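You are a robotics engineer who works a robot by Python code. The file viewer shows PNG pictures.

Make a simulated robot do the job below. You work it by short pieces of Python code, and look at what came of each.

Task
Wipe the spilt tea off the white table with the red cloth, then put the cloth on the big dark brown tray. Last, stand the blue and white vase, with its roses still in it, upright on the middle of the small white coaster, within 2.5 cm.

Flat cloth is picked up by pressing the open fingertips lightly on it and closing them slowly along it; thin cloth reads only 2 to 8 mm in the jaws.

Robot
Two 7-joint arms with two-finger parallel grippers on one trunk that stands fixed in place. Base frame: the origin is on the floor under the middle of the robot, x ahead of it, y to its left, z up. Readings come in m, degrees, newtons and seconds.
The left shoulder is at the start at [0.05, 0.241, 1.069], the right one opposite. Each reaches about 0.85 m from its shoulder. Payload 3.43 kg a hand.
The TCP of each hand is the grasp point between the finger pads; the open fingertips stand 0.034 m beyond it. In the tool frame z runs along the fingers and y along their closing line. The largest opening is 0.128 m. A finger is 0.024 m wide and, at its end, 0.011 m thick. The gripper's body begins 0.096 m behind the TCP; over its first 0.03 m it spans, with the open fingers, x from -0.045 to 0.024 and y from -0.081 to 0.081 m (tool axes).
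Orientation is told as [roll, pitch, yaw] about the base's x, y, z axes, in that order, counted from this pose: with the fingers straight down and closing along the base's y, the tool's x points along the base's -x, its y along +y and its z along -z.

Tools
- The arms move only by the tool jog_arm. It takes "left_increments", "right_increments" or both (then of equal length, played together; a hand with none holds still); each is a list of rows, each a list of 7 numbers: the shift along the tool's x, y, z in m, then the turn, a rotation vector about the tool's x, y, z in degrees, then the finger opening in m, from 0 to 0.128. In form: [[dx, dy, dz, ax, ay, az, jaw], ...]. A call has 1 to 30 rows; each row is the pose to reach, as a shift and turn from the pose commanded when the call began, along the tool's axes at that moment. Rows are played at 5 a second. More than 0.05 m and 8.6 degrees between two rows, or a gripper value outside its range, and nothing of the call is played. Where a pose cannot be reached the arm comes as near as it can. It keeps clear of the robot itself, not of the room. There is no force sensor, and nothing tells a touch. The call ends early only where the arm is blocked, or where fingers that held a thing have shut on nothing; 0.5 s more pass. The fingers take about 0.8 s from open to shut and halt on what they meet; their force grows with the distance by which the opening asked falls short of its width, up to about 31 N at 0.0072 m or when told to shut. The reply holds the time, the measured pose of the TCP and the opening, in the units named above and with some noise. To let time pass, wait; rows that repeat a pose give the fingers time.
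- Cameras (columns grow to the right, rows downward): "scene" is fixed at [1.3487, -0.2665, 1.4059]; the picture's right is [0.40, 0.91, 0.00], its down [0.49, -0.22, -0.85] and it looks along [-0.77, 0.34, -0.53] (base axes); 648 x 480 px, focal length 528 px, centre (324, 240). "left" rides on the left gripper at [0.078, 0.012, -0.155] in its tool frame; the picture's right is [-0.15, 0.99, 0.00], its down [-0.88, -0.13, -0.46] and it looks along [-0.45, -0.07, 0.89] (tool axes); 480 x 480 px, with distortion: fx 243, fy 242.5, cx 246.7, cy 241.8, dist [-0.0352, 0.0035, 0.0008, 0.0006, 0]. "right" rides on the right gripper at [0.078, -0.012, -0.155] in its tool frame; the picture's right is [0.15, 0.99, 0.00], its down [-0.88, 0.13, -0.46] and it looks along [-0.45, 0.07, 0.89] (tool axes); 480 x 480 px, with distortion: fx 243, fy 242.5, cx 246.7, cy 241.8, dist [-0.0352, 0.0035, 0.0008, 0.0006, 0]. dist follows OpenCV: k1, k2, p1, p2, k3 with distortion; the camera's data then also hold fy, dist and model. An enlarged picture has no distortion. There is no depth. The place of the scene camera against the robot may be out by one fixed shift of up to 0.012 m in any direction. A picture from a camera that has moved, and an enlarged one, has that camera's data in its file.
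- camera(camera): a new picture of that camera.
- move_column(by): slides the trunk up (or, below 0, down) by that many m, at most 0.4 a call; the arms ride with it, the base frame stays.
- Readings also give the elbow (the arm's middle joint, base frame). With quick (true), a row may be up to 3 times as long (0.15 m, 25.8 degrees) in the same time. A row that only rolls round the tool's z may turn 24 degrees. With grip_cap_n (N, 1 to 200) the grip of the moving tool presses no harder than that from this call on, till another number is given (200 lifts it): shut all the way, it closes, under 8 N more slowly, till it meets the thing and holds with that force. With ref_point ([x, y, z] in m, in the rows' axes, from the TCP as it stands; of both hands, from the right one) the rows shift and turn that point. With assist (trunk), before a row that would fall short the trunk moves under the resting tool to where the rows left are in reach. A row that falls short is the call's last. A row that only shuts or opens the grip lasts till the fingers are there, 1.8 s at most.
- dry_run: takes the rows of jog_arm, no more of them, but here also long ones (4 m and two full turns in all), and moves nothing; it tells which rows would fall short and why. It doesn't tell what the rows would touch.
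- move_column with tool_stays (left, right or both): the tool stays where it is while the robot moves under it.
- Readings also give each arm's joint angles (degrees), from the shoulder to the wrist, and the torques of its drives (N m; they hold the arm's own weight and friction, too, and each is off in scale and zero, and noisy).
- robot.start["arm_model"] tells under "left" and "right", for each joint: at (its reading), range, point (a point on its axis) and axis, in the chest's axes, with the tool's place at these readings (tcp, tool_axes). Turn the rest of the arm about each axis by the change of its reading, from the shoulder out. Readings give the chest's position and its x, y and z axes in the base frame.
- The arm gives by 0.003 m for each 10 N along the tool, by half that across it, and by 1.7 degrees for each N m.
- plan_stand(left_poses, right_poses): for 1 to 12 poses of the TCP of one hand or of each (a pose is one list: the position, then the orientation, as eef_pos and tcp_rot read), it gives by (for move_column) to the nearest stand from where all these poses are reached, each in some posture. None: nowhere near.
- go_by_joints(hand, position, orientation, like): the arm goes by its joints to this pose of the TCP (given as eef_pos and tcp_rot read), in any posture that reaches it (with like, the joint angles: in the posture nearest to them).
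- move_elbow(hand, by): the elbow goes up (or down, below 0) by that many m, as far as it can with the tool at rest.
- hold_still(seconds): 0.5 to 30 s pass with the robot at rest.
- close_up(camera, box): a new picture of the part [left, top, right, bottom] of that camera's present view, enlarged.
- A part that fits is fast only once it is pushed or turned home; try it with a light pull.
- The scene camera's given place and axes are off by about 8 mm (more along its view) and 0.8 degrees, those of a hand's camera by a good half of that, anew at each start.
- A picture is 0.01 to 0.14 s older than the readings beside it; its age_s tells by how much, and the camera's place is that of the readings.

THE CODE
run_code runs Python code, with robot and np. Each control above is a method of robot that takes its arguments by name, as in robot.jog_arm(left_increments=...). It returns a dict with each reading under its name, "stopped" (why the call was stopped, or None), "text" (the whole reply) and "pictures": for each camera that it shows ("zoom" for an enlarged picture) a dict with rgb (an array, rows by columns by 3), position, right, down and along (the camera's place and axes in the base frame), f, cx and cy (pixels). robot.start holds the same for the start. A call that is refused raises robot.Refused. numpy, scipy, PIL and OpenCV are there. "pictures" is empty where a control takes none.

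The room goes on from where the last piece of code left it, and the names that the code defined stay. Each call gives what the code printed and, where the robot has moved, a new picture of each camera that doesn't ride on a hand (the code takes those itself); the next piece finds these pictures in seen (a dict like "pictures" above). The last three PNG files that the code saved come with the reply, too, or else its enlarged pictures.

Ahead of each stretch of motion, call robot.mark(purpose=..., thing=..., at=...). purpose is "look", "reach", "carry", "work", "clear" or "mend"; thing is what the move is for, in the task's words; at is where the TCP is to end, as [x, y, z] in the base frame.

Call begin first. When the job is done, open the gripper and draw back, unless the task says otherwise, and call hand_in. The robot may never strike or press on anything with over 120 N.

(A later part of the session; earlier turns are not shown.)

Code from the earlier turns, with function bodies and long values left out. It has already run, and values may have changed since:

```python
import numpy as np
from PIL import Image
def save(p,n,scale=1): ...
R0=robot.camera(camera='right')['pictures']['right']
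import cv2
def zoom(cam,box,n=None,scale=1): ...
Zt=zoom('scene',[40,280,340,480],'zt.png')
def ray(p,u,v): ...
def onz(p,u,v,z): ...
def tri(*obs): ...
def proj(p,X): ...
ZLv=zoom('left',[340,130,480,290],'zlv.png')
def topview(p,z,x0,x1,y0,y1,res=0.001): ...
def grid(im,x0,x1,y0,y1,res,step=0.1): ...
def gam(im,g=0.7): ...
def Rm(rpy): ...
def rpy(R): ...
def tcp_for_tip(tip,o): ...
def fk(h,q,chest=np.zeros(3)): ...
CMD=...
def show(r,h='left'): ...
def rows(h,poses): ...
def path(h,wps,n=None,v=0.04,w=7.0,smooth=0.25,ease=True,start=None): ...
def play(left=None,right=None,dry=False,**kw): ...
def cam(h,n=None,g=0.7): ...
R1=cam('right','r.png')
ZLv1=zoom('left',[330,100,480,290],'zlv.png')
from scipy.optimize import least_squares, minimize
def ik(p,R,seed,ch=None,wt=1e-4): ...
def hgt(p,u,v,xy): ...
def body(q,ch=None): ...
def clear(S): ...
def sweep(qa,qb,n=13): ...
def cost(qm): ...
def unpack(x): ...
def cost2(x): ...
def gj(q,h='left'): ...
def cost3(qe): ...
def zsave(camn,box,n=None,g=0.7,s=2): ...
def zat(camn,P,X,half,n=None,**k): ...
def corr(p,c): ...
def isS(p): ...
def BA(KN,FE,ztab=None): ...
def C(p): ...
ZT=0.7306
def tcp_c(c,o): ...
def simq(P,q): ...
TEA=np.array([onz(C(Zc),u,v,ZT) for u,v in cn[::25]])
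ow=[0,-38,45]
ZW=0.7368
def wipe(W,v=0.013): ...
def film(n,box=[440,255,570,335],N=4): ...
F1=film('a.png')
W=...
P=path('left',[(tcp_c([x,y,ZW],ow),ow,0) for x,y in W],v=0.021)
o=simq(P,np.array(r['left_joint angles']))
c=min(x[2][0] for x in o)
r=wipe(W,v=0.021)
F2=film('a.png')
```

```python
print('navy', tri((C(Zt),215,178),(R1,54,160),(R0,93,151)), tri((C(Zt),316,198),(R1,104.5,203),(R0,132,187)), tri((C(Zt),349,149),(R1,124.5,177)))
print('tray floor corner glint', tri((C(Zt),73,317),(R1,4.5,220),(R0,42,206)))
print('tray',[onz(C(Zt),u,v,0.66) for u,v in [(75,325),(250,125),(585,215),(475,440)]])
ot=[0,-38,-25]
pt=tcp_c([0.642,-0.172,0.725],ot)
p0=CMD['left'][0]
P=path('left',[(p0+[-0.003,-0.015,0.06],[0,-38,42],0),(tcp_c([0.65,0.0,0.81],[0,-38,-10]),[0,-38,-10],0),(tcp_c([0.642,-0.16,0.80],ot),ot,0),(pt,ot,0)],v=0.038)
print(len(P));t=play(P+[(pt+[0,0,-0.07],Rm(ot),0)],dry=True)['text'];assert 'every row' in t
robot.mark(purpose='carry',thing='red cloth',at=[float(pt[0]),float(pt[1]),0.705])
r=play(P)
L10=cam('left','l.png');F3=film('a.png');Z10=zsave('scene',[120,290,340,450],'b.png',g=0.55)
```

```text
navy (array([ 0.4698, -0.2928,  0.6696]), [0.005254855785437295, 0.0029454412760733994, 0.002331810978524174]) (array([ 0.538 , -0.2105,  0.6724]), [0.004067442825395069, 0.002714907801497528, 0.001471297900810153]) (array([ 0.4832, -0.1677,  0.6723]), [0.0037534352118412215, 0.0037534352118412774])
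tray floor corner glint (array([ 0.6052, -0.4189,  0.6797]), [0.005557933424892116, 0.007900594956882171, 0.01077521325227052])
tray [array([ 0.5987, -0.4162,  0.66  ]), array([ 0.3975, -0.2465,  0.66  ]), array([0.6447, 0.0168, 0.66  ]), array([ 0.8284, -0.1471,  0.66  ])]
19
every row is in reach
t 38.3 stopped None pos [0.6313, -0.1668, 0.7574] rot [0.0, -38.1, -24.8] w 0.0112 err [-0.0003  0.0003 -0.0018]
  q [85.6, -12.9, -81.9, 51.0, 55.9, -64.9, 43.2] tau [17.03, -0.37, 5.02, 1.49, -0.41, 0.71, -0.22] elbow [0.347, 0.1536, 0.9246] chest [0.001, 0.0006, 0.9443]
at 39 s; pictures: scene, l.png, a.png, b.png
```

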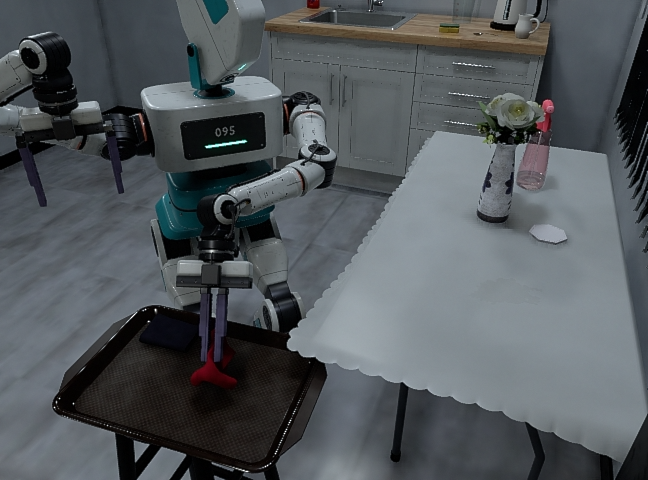

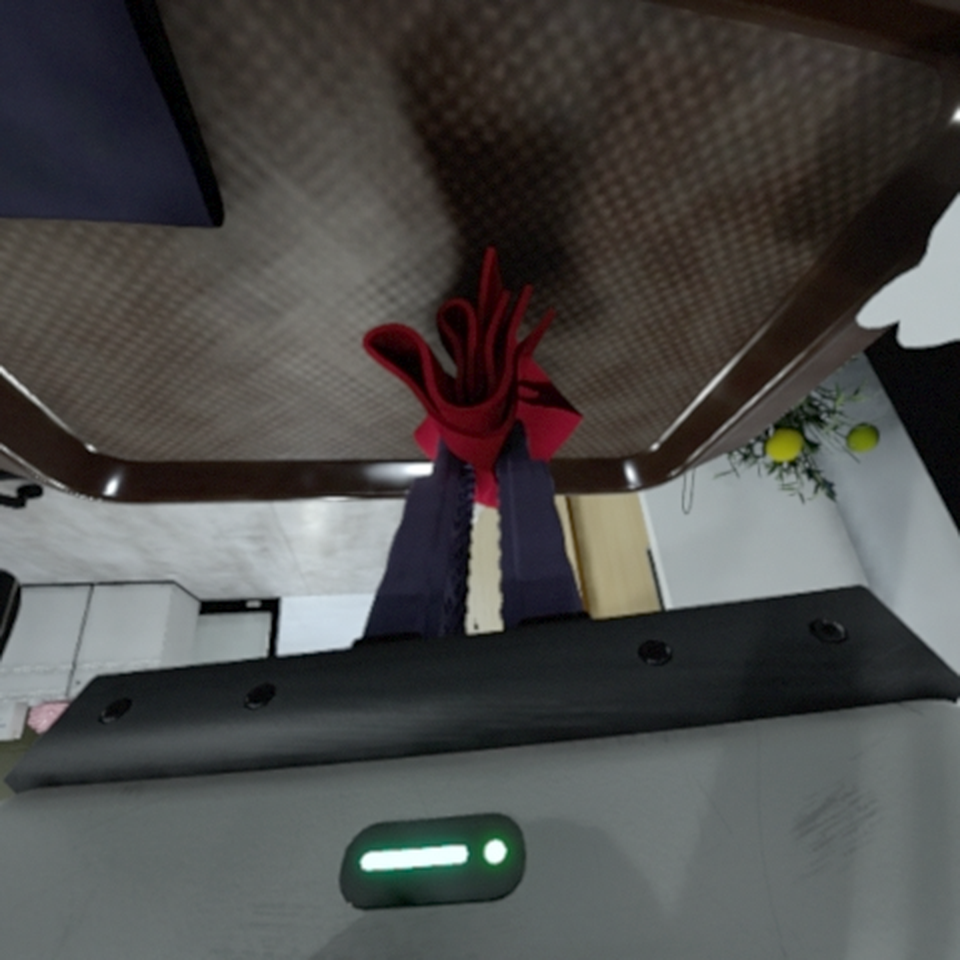

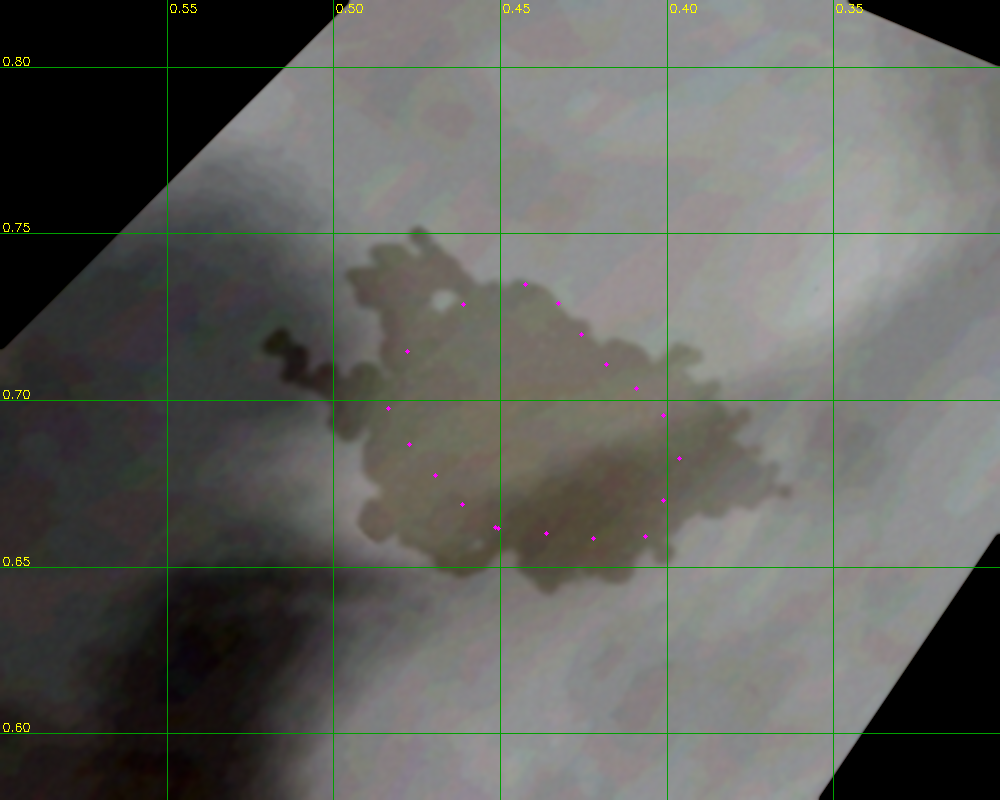

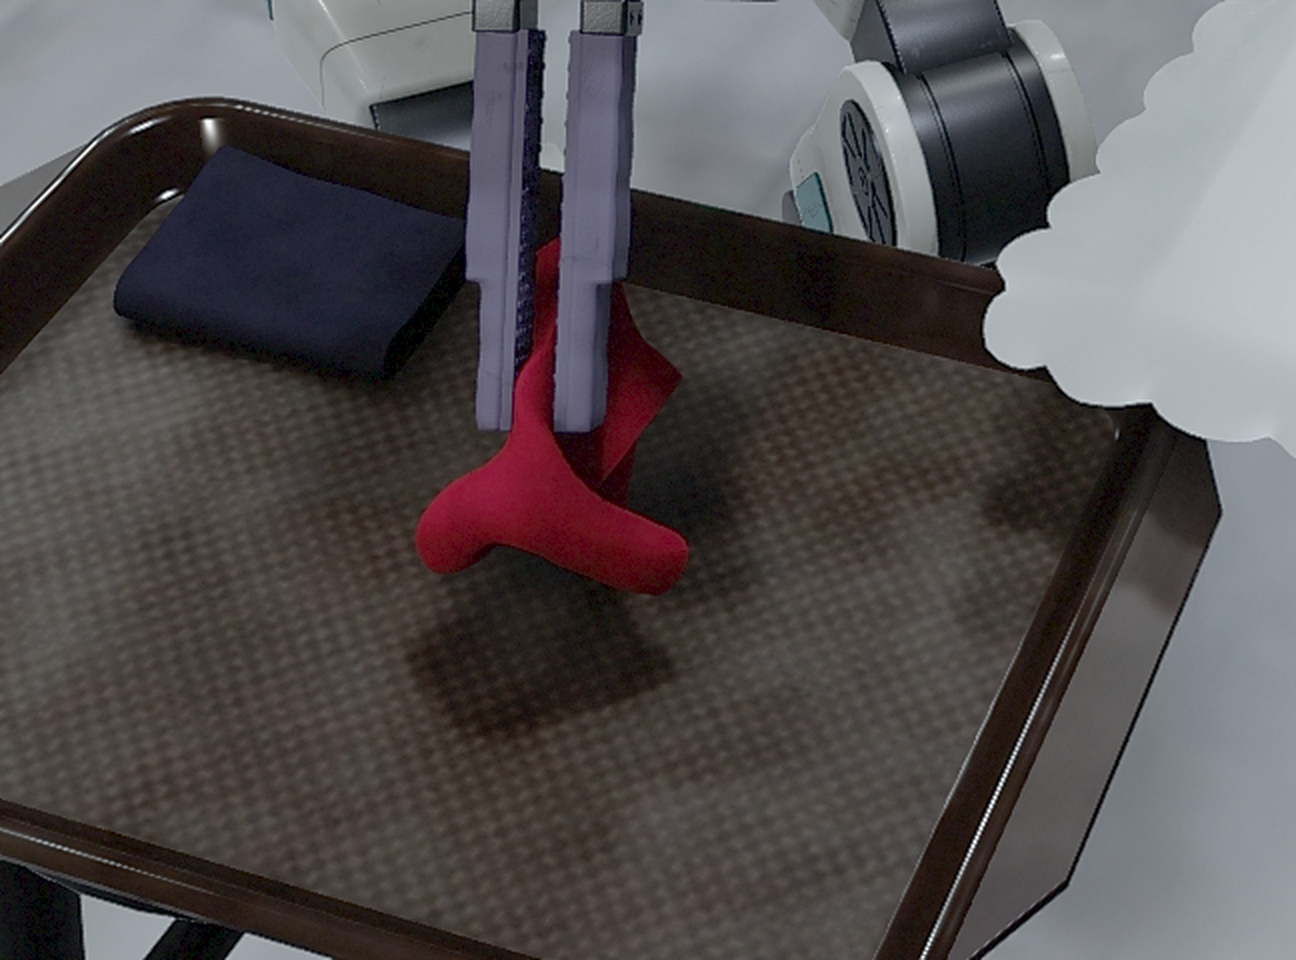

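```python
B=(0.58,0.82,0.30,0.60,0.0003)
ch=np.log(F1[...,0]+1)-np.log(F1[...,2]+1)
ch=cv2.GaussianBlur(ch,(0,0),3)
roi=np.zeros(ch.shape,bool);roi[200:620,300:520]=True
th=(np.median(ch[380:500,400:480])+np.median(ch[150:200,350:500]))/2
m=((ch>th)).astype(np.uint8);k=lambda n:np.ones((n,n),np.uint8)
ins=(cv2.erode(m,k(11))>0)&~(cv2.erode(m,k(31))>0)&roi;outs=(cv2.dilate(m,k(31))>0)&~(cv2.dilate(m,k(11))>0)&roi
for F in (F1,F2,F3): print(1-F[ins].mean(0)/F[outs].mean(0))
print('navy corner',tri((C(Z10),385/2,365/2),(C(L10),220/2,224/2)))
print('floor corner',tri((C(Zt),476,440),(C(L10),645/2,453/2)),tri((C(Zt),76,326),(C(L10),100/2,455/2)),tri((C(Z10),1113/2,412/2),(C(L10),938/2,75/2)))
Zv2=zsave('scene',[455,85,585,255],'a.png');Zco=zsave('scene',[470,190,578,260],'b.png')
Zw=zsave('scene',[420,240,600,380],'c.png')
```

```text
[0.0381 0.0421 0.0532]
[0.022  0.0261 0.0335]
[0.0126 0.0148 0.0212]
navy corner (array([ 0.5462, -0.2096,  0.6753]), [1.7994276214861016e-05, 1.7994276214747232e-05])
floor corner (array([ 0.835 , -0.1457,  0.6686]), [0.0022222961919157423, 0.0022222961919158065]) (array([ 0.5981, -0.4175,  0.6632]), [0.004203391559102212, 0.0042033915591021724]) (array([0.6481, 0.0105, 0.6616]), [0.0008916454319904126, 0.0008916454319904273])
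at 39 s; pictures: a.png, b.png, c.png
```

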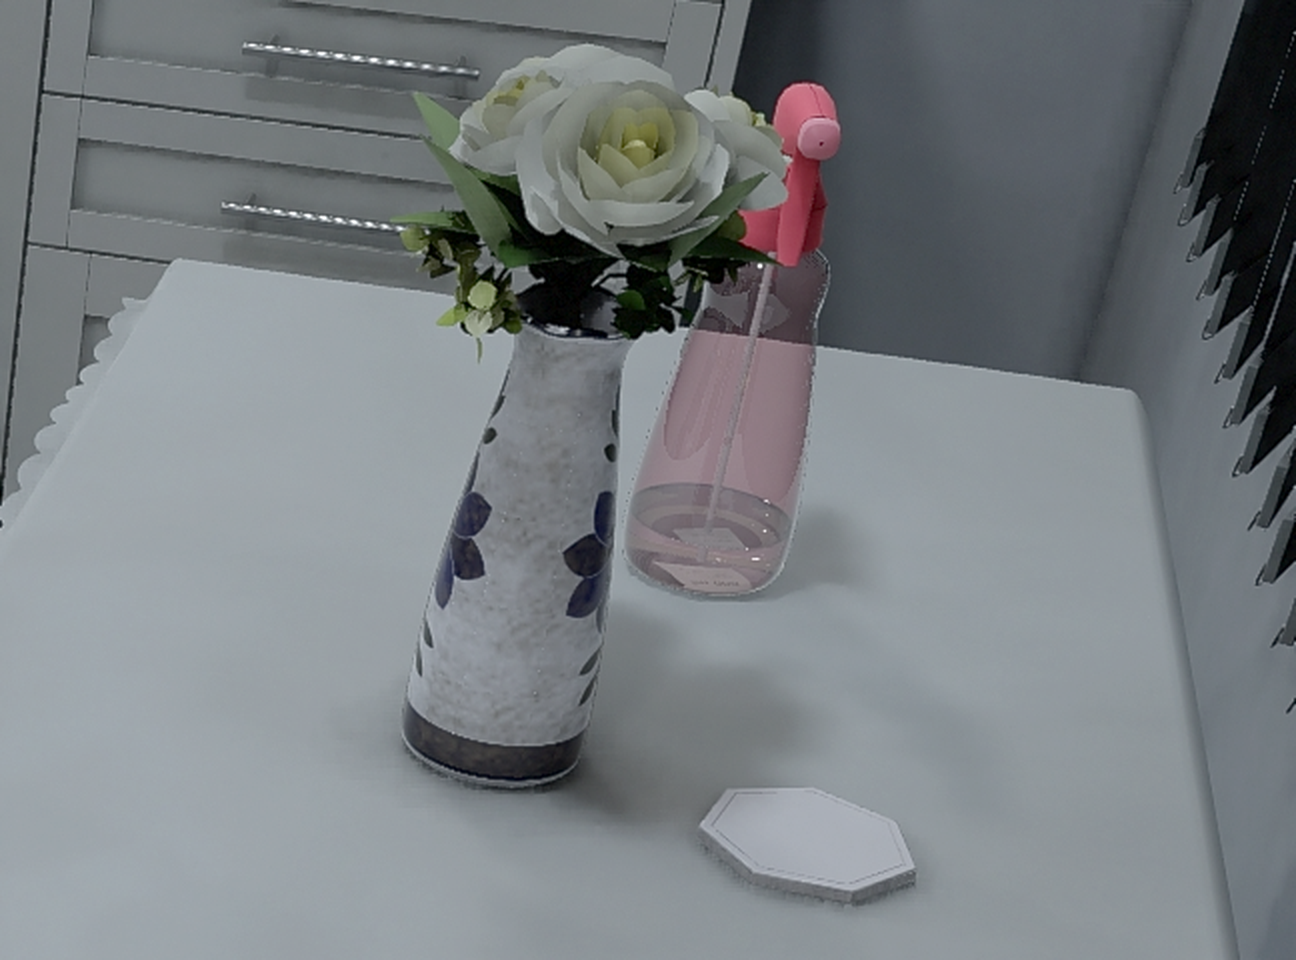

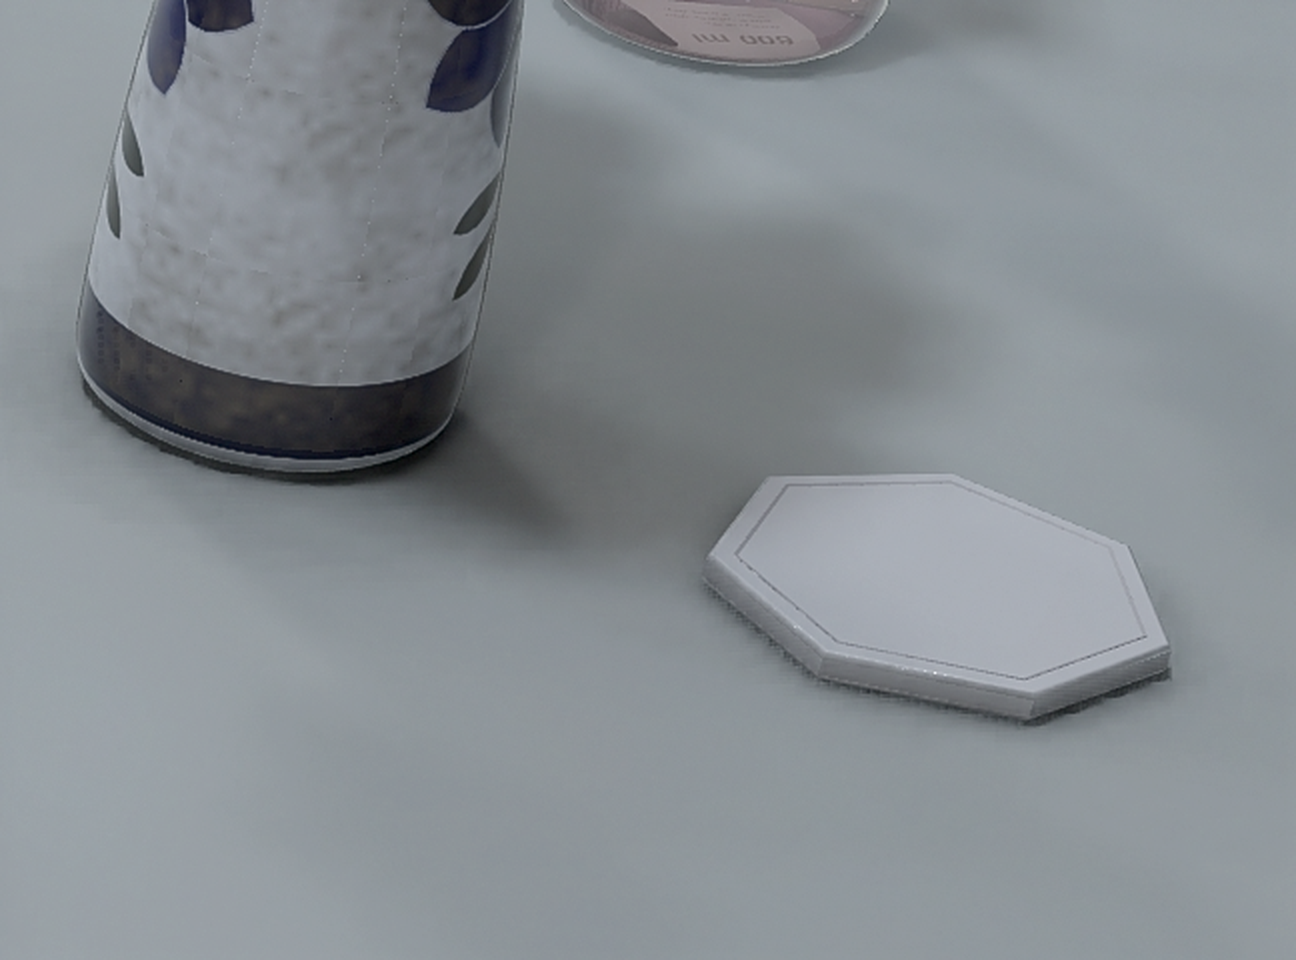

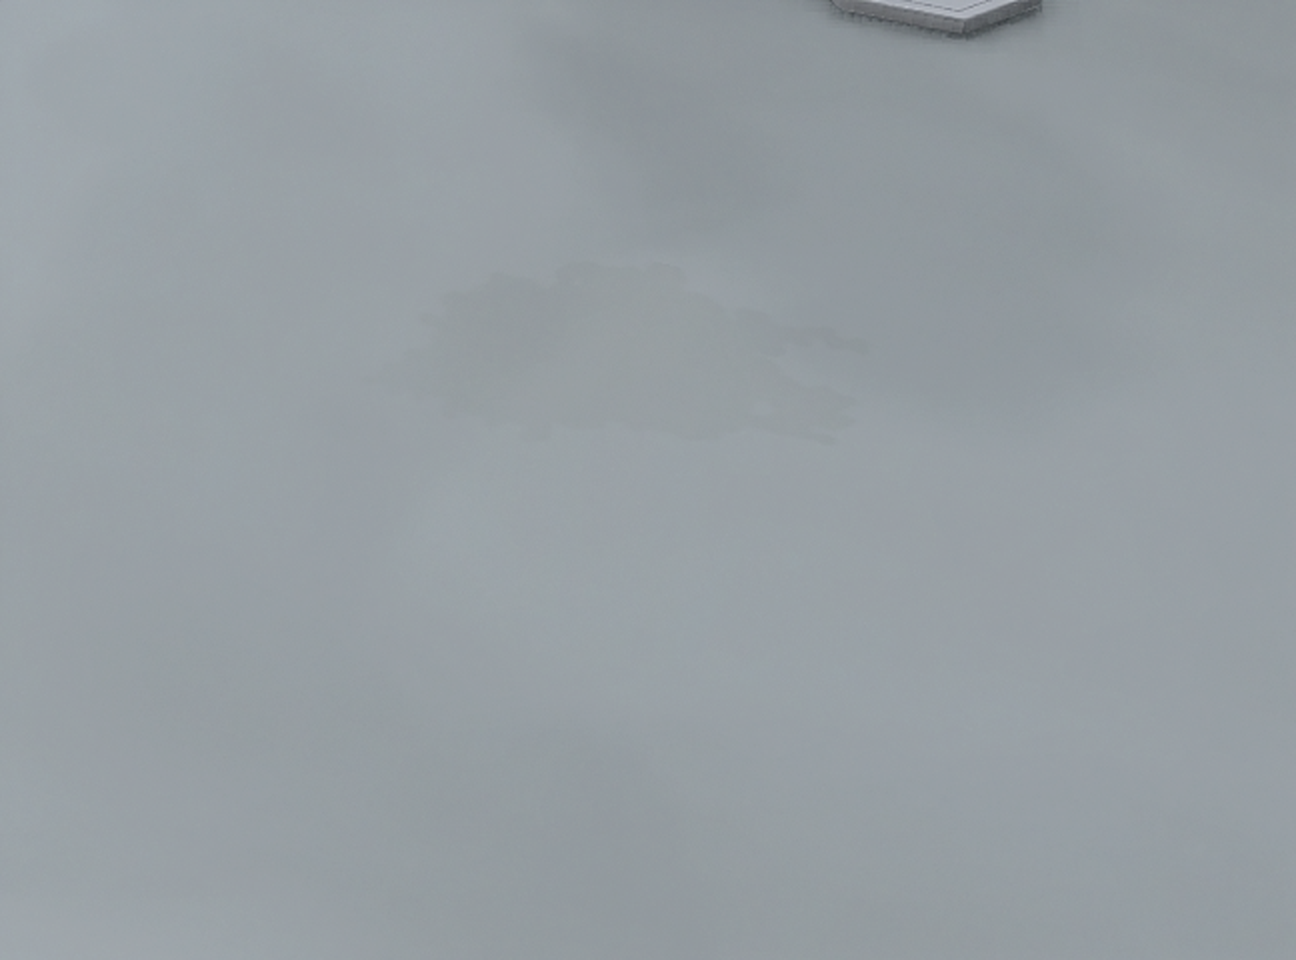

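```python
pt2=tcp_c([0.645,-0.173,0.685],ot)
robot.mark(purpose='carry',thing='red cloth',at=[float(x) for x in pt2])
r=play(path('left',[(pt2,ot,0)],n=4))
robot.mark(purpose='clear',thing='red cloth',at=[float(x) for x in pt2+[-0.01,0.005,0.06]])
R_=Rm(ot)
r=play([(pt2,R_,0.04),(pt2+[0,0,0.003],R_,0.07),(pt2+[-0.002,0.001,0.015],R_,0.085),(pt2+[-0.006,0.003,0.04],R_,0.09),(pt2+[-0.01,0.005,0.06],R_,0.09)])
zsave('scene',[120,290,340,450],'b.png',g=0.55)
# coaster
print('coaster corner',tri((C(Zco),736/2,555/2),(C(ZLv1),281,418)),tri((C(Zco),785/2,485/2),(C(ZLv1),288,397),(C(ZLv),167,294)),tri((C(Zco),736/2,555/2),(C(ZLv1),288,397),(C(ZLv),167,294)))
xy=onz(C(Zco),1033/2,718/2,ZT);print('thick',xy,hgt(C(Zco),1035/2,695/2,xy[:2]))
cc=np.array([onz(C(Zco),u/2,v/2,ZT+0.0065) for u,v in [(736,555),(785,485),(947,482),(1111,548),(1147,636),(1025,679),(836,642)]]);print(cc,cc.mean(0),np.linalg.norm(cc-cc.mean(0),axis=1))
# vase: circle fit to the top edge of the dark band
obs=[(C(Zco),u/2,v/2) for u,v in [(90,290),(110,316),(150,343),(200,365),(260,380),(330,386),(400,380),(445,364),(472,338)]]+[(C(ZLv1),u,v) for u,v in [(203,300),(199,277),(204,252),(218,226),(240,205),(265,190),(295,181)]]
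def f(x): return [np.linalg.norm(onz(p,u,v,x[2])[:2]-x[:2])-x[3] for p,u,v in obs]
s=least_squares(f,[0.425,0.63,0.75,0.04]);print('band',s.x,s.fun)
VASE=s.x[:2].copy()
for (a,b) in [((405,705),(587,728)),((421,625),(603,648)),((441,545),(613,565)),((467,480),(618,495)),((490,420),(620,435)),((511,360),(624,370))]:
    A_=hgt(C(Zv2),a[0]/2,a[1]/2,VASE);B_=hgt(C(Zv2),b[0]/2,b[1]/2,VASE);print((A_+B_)/2,np.linalg.norm(A_-B_))
print('sprig',tri((C(Zv2),482/2,296/2),(C(ZLv),278,306)),tri((C(Zv2),438/2,323/2),(C(ZLv),229,256)),'leaf',tri((C(Zv2),424/2,138/2),(C(ZLv),377,350)),tri((C(Zv2),415/2,93/2),(C(ZLv),335,133)),tri((C(Zv2),498/2,258/2),(C(ZLv),276,400)))
```

```text
t 39.7 stopped None pos [0.6337, -0.1691, 0.7203] rot [-0.1, -38.3, -24.8] w 0.0112 err [-0.0009 -0.001   0.0011]
  q [81.6, -13.6, -83.5, 49.0, 53.1, -61.2, 43.5] tau [15.35, -0.67, 3.66, 1.22, -0.13, 0.11, -0.12] elbow [0.3454, 0.1481, 0.9013] chest [0.0008, 0.0006, 0.9443]
t 41.6 stopped None pos [0.6247, -0.1634, 0.7788] rot [-0.2, -37.9, -24.7] w 0.0904 err [ 0.0001 -0.0003 -0.0004]
  q [87.6, -11.6, -81.0, 54.0, 57.3, -67.5, 43.8] tau [17.78, 0.16, 5.2, 0.83, -0.46, 0.4, 0.0] elbow [0.3506, 0.162, 0.932] chest [0.0011, 0.0005, 0.9445]
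coaster corner (array([0.5354, 0.6512, 0.746 ]), [0.0008459173271394772, 0.0008459173271395046]) (array([0.5248, 0.6605, 0.7471]), [0.010605602704387398, 0.006392400675978469, 0.004271480831015936]) (array([0.5267, 0.6604, 0.7382]), [9.726900987164507e-05, 0.0005759295791198535, 0.000578174268185268])
thick [0.5905 0.6819 0.7306] [0.5899 0.6814 0.7359]
[[0.5252 0.662  0.7371]
 [0.5065 0.6921 0.7371]
 [0.5187 0.7252 0.7371]
 [0.553  0.7373 0.7371]
 [0.5827 0.7178 0.7371]
 [0.5858 0.6823 0.7371]
 [0.5601 0.6568 0.7371]] [0.5474 0.6962 0.7371] [0.0408 0.0411 0.0408 0.0415 0.0414 0.0409 0.0414]
band [0.4218 0.6234 0.7542 0.0403] [ 0.0009  0.0007  0.0003  0.0003  0.0001 -0.0004 -0.0003 -0.      0.0003
  0.0001 -0.0005 -0.0007 -0.0003 -0.0006 -0.0003  0.0004]
[0.4227 0.6225 0.748 ] 0.0812044221843519
[0.4225 0.6223 0.7896] 0.0798769097737348
[0.4218 0.6219 0.8305] 0.07416834241312614
[0.4221 0.6226 0.8636] 0.06406715698640113
[0.422  0.6228 0.8922] 0.05464493156830169
[0.4218 0.6228 0.9213] 0.04673555851370411
sprig (array([0.4192, 0.5716, 0.9596]), [0.000790074359831199, 0.0007900743598312063]) (array([0.4053, 0.5627, 0.9435]), [0.0004950720829786678, 0.0004950720829784023]) leaf (array([0.3964, 0.5473, 1.0249]), [0.0026583292783838052, 0.002658329278383828]) (array([0.3524, 0.5562, 1.0165]), [0.01806654128769936, 0.018066541287699196]) (array([0.4396, 0.5578, 0.9853]), [0.0008745376492220292, 0.0008745376492218719])
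at 42 s; pictures: scene, b.png
```

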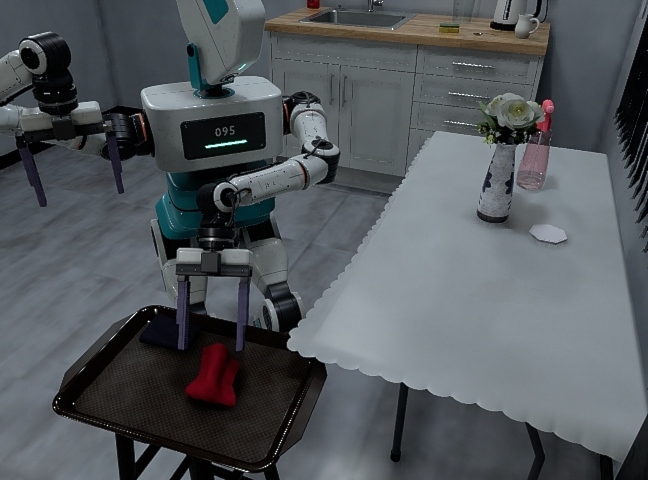

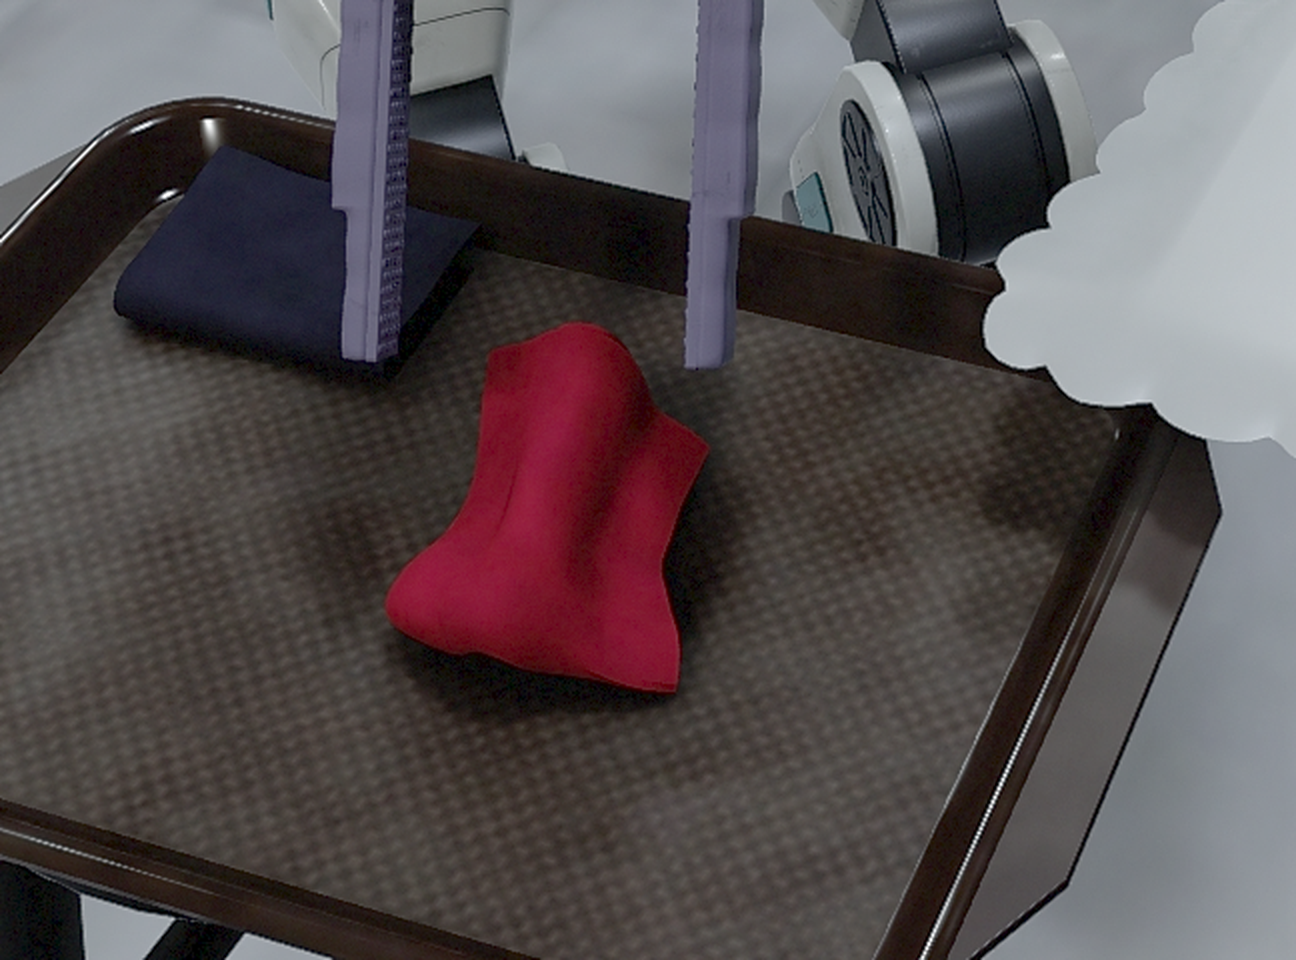

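```python
VASE=np.array([0.422,0.623]);COA=np.array([0.548,0.695])
chest=np.array(r['chest position']);qn=np.array(r['left_joint angles'])
def vplan(pit,yaw,back=0.105):
    ov=[0,pit,yaw];d=np.array([np.cos(np.radians(yaw)),np.sin(np.radians(yaw)),0]);rt=np.array([d[1],-d[0],0])
    g=np.r_[VASE,0.835];pr=g-back*d+[0,0,0.012]
    A=[(np.array([0.61,-0.09,0.86]),[0,-45,-15],0.11),(pr-0.012*d+0.10*rt+[0,0,0.005],[0,pit+3,yaw-15],0.128),(pr,ov,0.128)]
    pl=np.r_[COA,0.842]
    Bp=[(g,ov,.128),(g+[0,0,.035],ov,.128),(pl+[0,0,.03],ov,.128),(pl,ov,.128),(pl-0.13*d+[0,0,.02],ov,.128)]
    return A,Bp
for pit in (-65,-72):
  for yaw in (55,62,70,78,86):
    A,Bp=vplan(pit,yaw)
    P=path('left',A,n=18)+[(p,Rm(o),j) for p,o,j in Bp]
    print(pit,yaw,end=' ');play(P,dry=True)
    o=simq(P,qn)
    for i in (17,18,21): print('      ',o[i][0].round(0),round(o[i][1],3),fk('left',o[i][0],chest)[2][3])
```

```text
-65 55 left hand would fall short: row 18 (row 18: joint 4 at its end (1 is at the shoulder); short by 0.018 m and 2.0 degrees; another posture of the arm reaches the last pose; with assist the robot looks for a place from which the rows are in reach)
       [ 86. 101. -85. 143.  27. -97.  93.] 0.071 [0.0109 0.5497 0.9495]
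       [ 84. 100. -87. 124.  24. -79.  88.] 0.001 [0.0171 0.5504 0.9493]
       [ 85.  80. -84.  88.  27. -66.  78.] 0.0 [0.1255 0.5432 0.9396]
-65 62 every row is in reach
       [  86.   92.  -86.  141.   27. -108.   99.] 0.0 [0.0579 0.5522 0.9456]
       [ 85.  95. -87. 122.  24. -88.  91.] 0.001 [0.0454 0.5523 0.946 ]
       [ 86.  75. -85.  85.  25. -74.  81.] 0.0 [0.1485 0.5366 0.939 ]
-65 70 every row is in reach
       [ 137.   79. -139.  134.   35. -114.  112.] 0.007 [0.1113 0.5436 0.9862]
       [ 137.   88. -140.  118.   26.  -97.   97.] 0.001 [0.0779 0.5511 0.9509]
       [ 120.   65. -133.   80.   38.  -74.   97.] 0.0 [0.1815 0.5173 1.0038]
-65 78 every row is in reach
       [ 137.   66. -144.  126.   48. -114.  125.] 0.001 [0.1574 0.5193 1.0347]
       [ 139.   78. -146.  113.   33. -101.  107.] 0.002 [0.1117 0.5432 0.9883]
       [ 119.   58. -138.   73.   44.  -78.  102.] 0.0 [0.2127 0.4968 1.0174]
-65 86 every row is in reach
       [ 133.   57. -143.  117.   57. -114.  132.] 0.001 [0.1933 0.4945 1.0557]
       [ 135.   71. -146.  107.   41. -104.  115.] 0.001 [0.1433 0.5302 1.0134]
       [ 115.   51. -138.   64.   51.  -82.  104.] 0.0 [0.2424 0.475  1.0184]
-72 55 left hand would fall short: row 16, 17, 18 (row 16: joint 4 at its end (1 is at the shoulder); short by 0.025 m and 3.0 degrees; another posture of the arm reaches the last pose; with assist the robot looks for a place from which the rows are in reach)
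       [ 84.  99. -90. 143.  15. -99.  98.] 0.148 [0.0242 0.5511 0.9475]
       [ 83. 100. -91. 126.  13. -79.  94.] 0.001 [0.017  0.5504 0.9484]
       [ 84.  81. -88.  91.  17. -65.  86.] 0.0 [0.1212 0.5442 0.9375]
-72 62 every row is in reach
       [  85.   91.  -91.  142.   16. -110.  102.] 0.0 [0.0636 0.5521 0.9429]
       [ 84.  94. -92. 123.  14. -89.  97.] 0.001 [0.0468 0.5523 0.9443]
       [ 85.  76. -89.  88.  17. -73.  89.] 0.0 [0.1455 0.5375 0.9367]
-72 70 left hand would fall short: row 18 (row 18: joint 3, 6 at its end (1 is at the shoulder); short by 0.004 m and 1.0 degrees; another posture of the arm reaches the last pose; with assist the robot looks for a place from which the rows are in reach)
       [ 137.   77. -146.  135.   28. -114.  115.] 0.083 [0.1168 0.5416 0.9914]
       [ 137.   87. -146.  119.   18.  -98.  102.] 0.002 [0.0826 0.5506 0.9542]
       [ 119.   64. -138.   82.   30.  -75.  105.] 0.0 [0.1855 0.5155 1.0034]
-72 78 left hand would fall short: row 18 (row 18: joint 3, 6 at its end (1 is at the shoulder); short by 0.008 m and 1.0 degrees; another posture of the arm reaches the last pose; with assist the robot looks for a place from which the rows are in reach)
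       [ 135.   63. -146.  126.   44. -114.  128.] 0.128 [0.1687 0.5134 1.0384]
       [ 134.   77. -146.  114.   26. -104.  112.] 0.002 [0.1206 0.5414 0.9876]
       [ 116.   58. -138.   75.   37.  -80.  108.] 0.0 [0.2166 0.4964 1.0094]
-72 86 left hand would fall short: row 18 (row 18: joint 3, 6 at its end (1 is at the shoulder); short by 0.003 m and 0.0 degrees; another posture of the arm reaches the last pose; with assist the robot looks for a place from which the rows are in reach)
       [ 132.   53. -146.  116.   55. -114.  135.] 0.099 [0.2079 0.4829 1.0617]
       [ 130.   69. -146.  108.   35. -107.  119.] 0.002 [0.1546 0.527  1.0107]
       [ 113.   51. -138.   66.   44.  -84.  109.] 0.0 [0.2472 0.4735 1.0103]
at 42 s; pictures: scene
```

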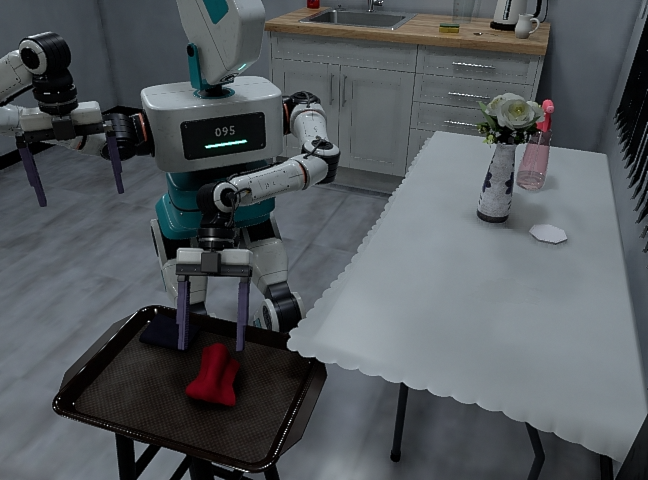

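```python
ov=[0,-70,63]
A,Bp=vplan(-70,63,back=0.10)
P=path('left',A,v=0.042,w=7.5)
mn=9;mt=9
for p,R,j in P:
    for sy in (-1,1):
        for z in (0.034,0,-0.05):
            x=p+R@np.array([0,sy*(j/2+0.006),z]);mn=min(mn,np.linalg.norm(x[:2]-VASE)-0.04-0.013)
            if x[1]>-0.07: mt=min(mt,x[2]-0.012-ZT)
o=simq(P,qn);print(len(P),'finger-vase',mn,'finger-table',mt,'arm-roses',min(clear(body(x[0])[0][:13])[0] for x in o))
t=play(P+[(p,Rm(o_),j) for p,o_,j in Bp],dry=True)['text'];assert 'every row' in t and mn>0.015 and mt>0.03
robot.mark(purpose='reach',thing='blue and white vase',at=[0.422,0.623,0.835])
r=play(P)
L11=cam('left','l.png');zsave('scene',[400,85,585,255],'a.png')
```

```text
22 finger-vase 0.01503749532362191 finger-table 0.06991660615244644 arm-roses 0.07146068223719235
every row is in reach
t 46.5 stopped None pos [0.3763, 0.534, 0.8477] rot [-0.4, -69.9, 63.2] w 0.1281 err [-0.0003  0.0001  0.0007]
  q [81.0, 90.9, -85.3, 140.3, 19.2, -109.8, 100.9] tau [5.49, 1.17, 5.0, -0.05, -0.91, -0.3, -0.08] elbow [0.0612, 0.5513, 0.9442] chest [0.001, 0.0006, 0.9443]
at 46 s; pictures: scene, l.png, a.png
```

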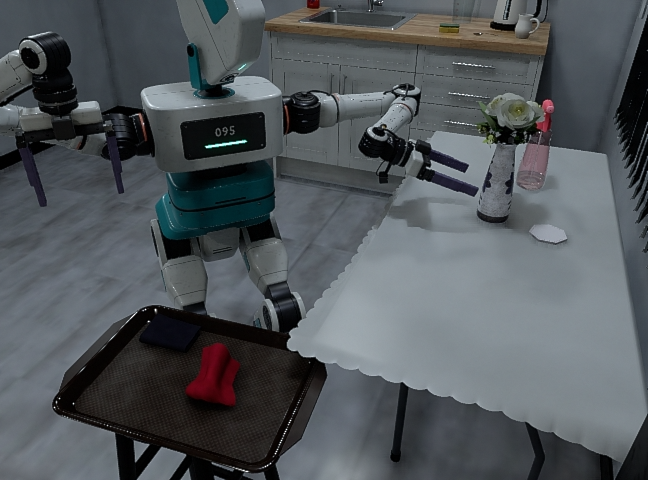

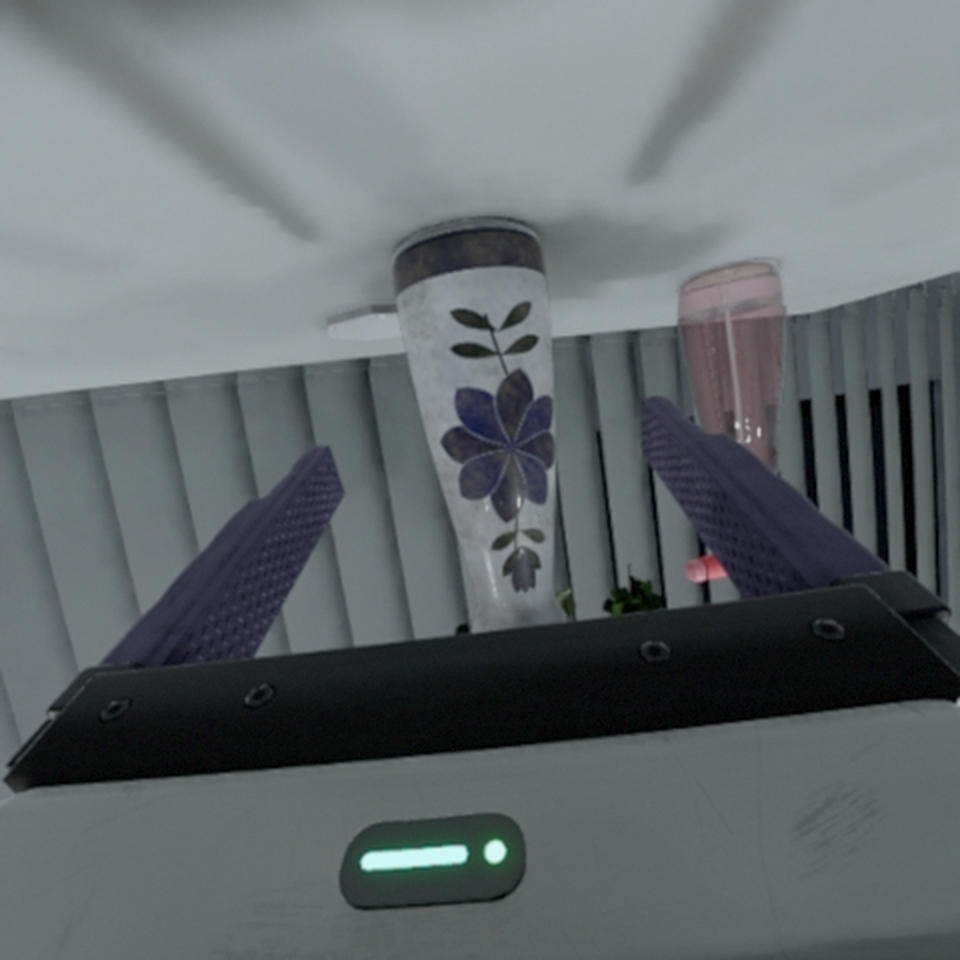

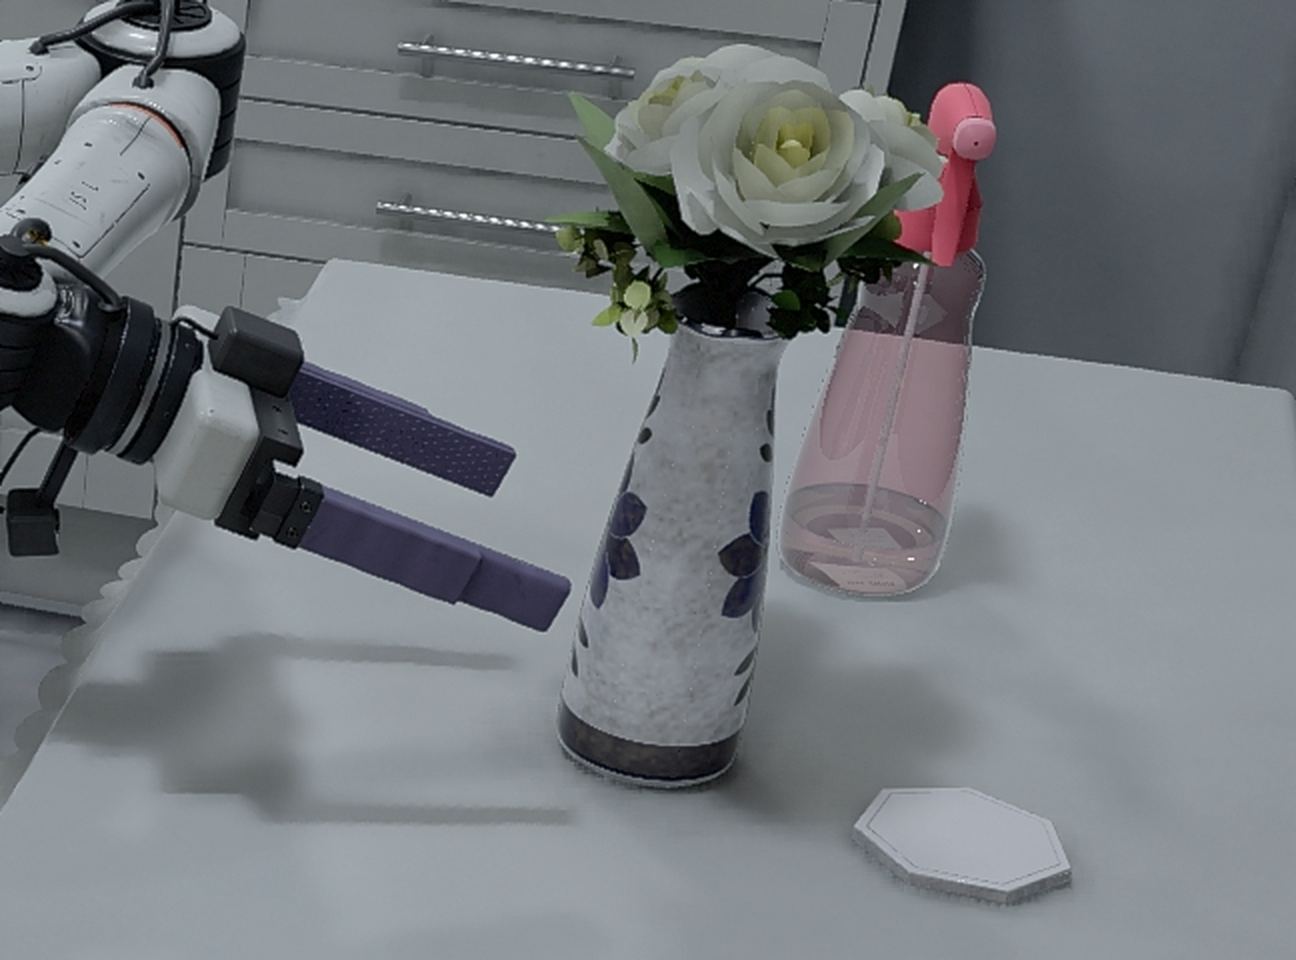

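```python
for (a,b) in [((395,290),(547,268)),((412,380),(553,358)),((437,470),(555,452))]:
    A_=hgt(C(L11),a[0]/2,a[1]/2,VASE);B_=hgt(C(L11),b[0]/2,b[1]/2,VASE);print((A_+B_)/2,np.linalg.norm(A_-B_))
ctr=(A_+B_)/2
assert np.linalg.norm(ctr[:2]-VASE)<0.005
g=np.r_[(ctr[:2]+VASE)/2,0.845]
P=path('left',[(g,ov,0.10)],v=0.022)
P=[(p,R,0.128 if i<3 else 0.10) for i,(p,R,j) in enumerate(P)]
P+=[(g,Rm(ov),j) for j in (0.088,0.078,0.07,0.05)]
r=play(P)
L12=cam('left','l.png');Z12=zsave('scene',[400,85,585,255],'a.png')
```

```text
[0.4187 0.6178 0.7489] 0.08108234757415783
[0.4197 0.6179 0.7962] 0.07682904712038811
[0.4204 0.6192 0.8466] 0.06594292451280925
t 50.0 stopped None pos [0.4224, 0.6219, 0.8451] rot [-0.3, -70.1, 63.4] w 0.0691 err [0.0012 0.0008 0.0001]
  q [79.5, 93.7, -83.6, 122.8, 18.5, -90.8, 94.5] tau [6.18, 1.76, 6.08, -0.01, -1.04, -0.13, -0.07] elbow [0.049, 0.5501, 0.9463] chest [0.001, 0.0006, 0.9443]
at 50 s; pictures: scene, l.png, a.png
```

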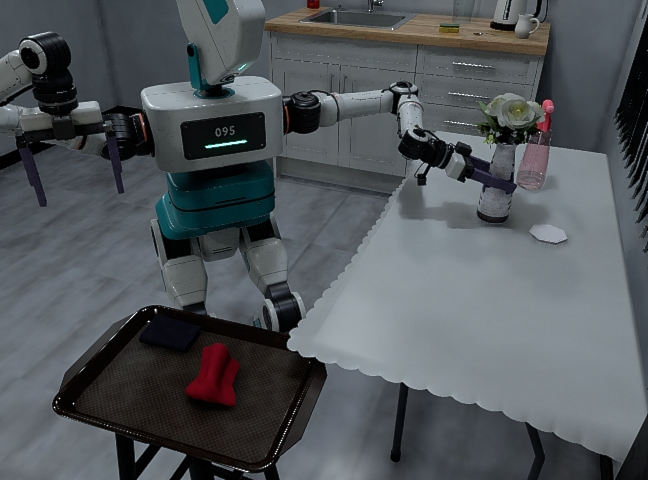

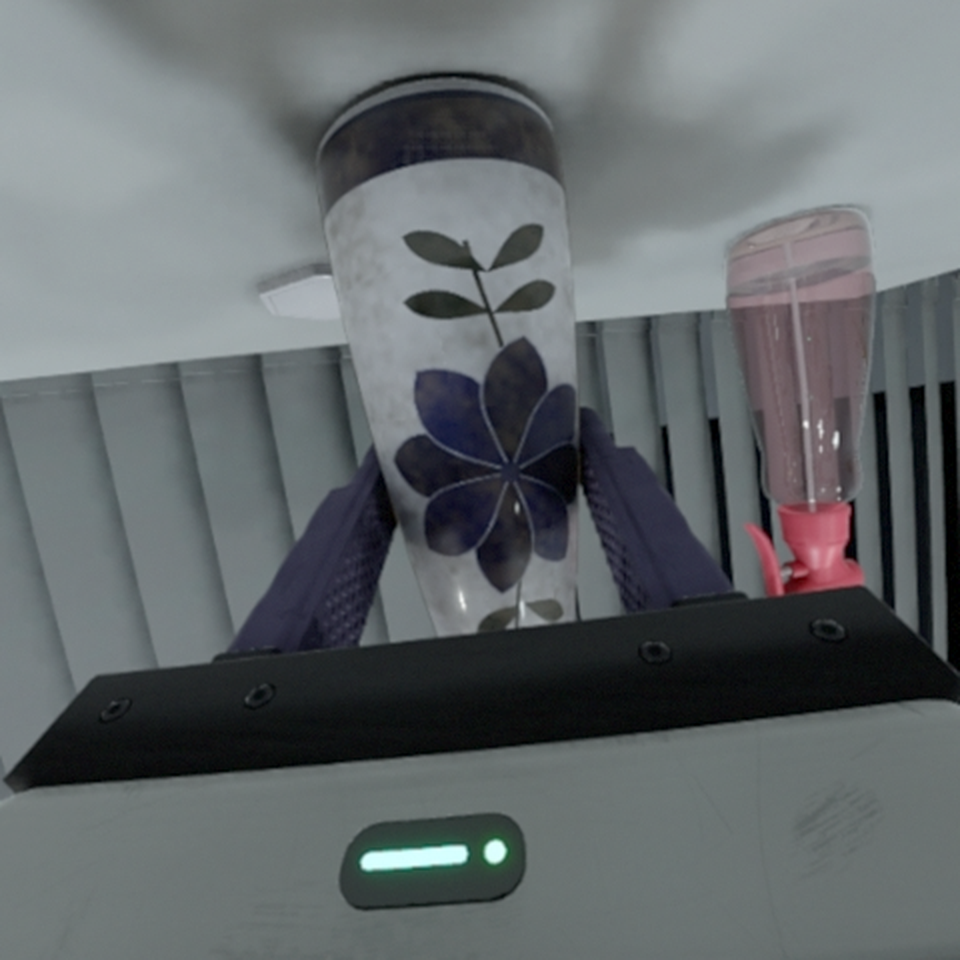

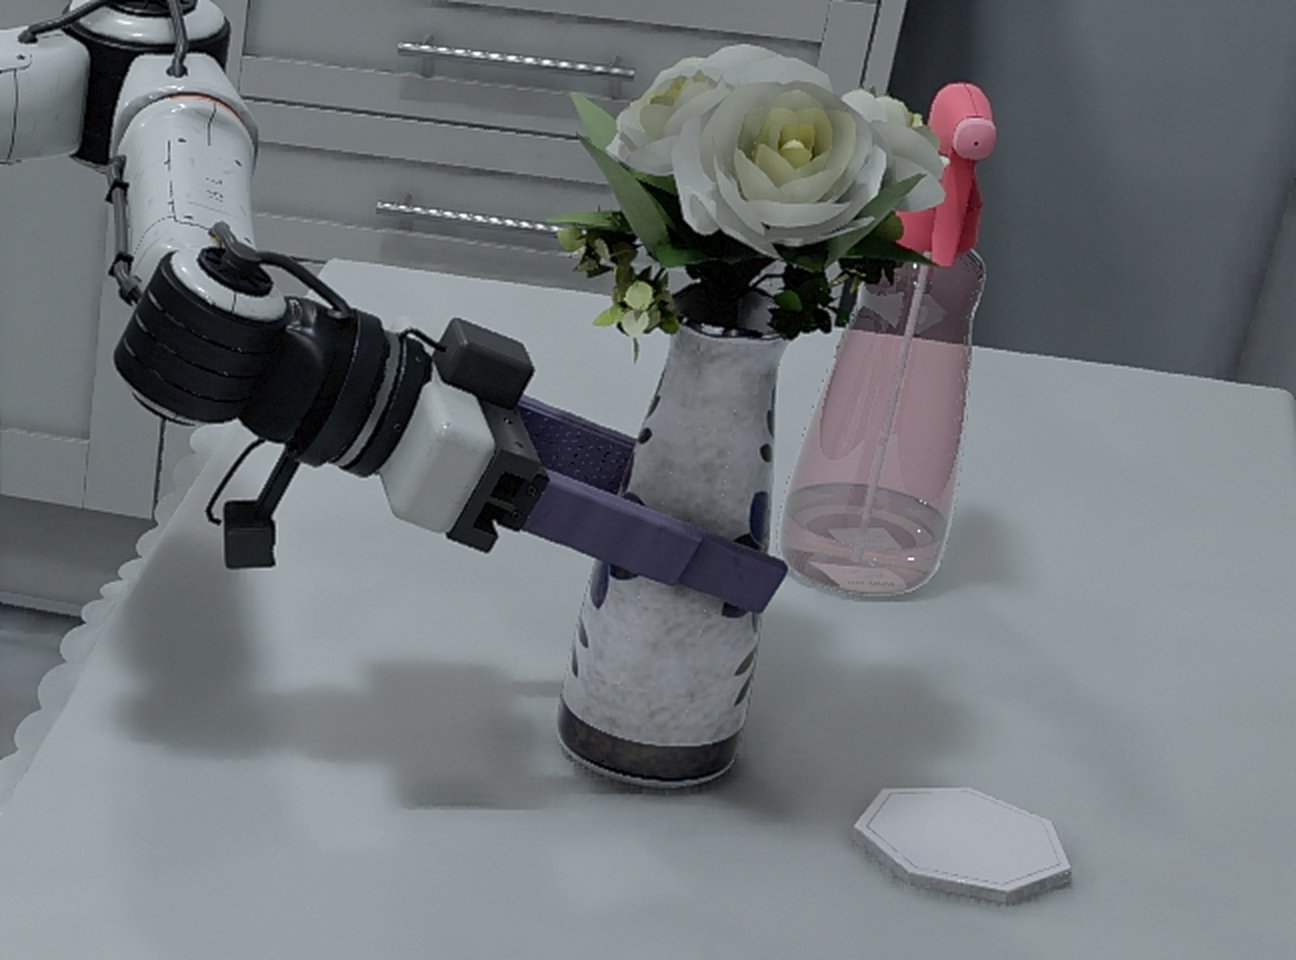

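```python
dlt=np.r_[COA-VASE,0]
pl=g+dlt+[0,0,0.007]
robot.mark(purpose='carry',thing='blue and white vase',at=[float(x) for x in pl])
P=path('left',[(g+[0,0,0.024],ov,0.05),(g+0.18*dlt+[0,0,0.038],ov,0.05)],v=0.014)
t=play(P+[(pl+[0,0,.02],Rm(ov),.05),(pl,Rm(ov),.05)],dry=True)['text'];assert 'every row' in t
r=play(P)
L13=cam('left','l.png');Z13=zsave('scene',[420,65,605,255],'a.png')
```

```text
every row is in reach
t 51.5 stopped None pos [0.4445, 0.6339, 0.883] rot [-0.3, -69.8, 63.3] w 0.0567 err [ 0.0006 -0.0002  0.    ]
  q [82.4, 90.7, -78.6, 116.9, 21.9, -90.5, 86.7] tau [7.64, 1.17, 6.46, -0.01, -1.09, 0.02, -0.05] elbow [0.0657, 0.5504, 0.9442] chest [0.001, 0.0006, 0.9443]
at 52 s; pictures: scene, l.png, a.png
```

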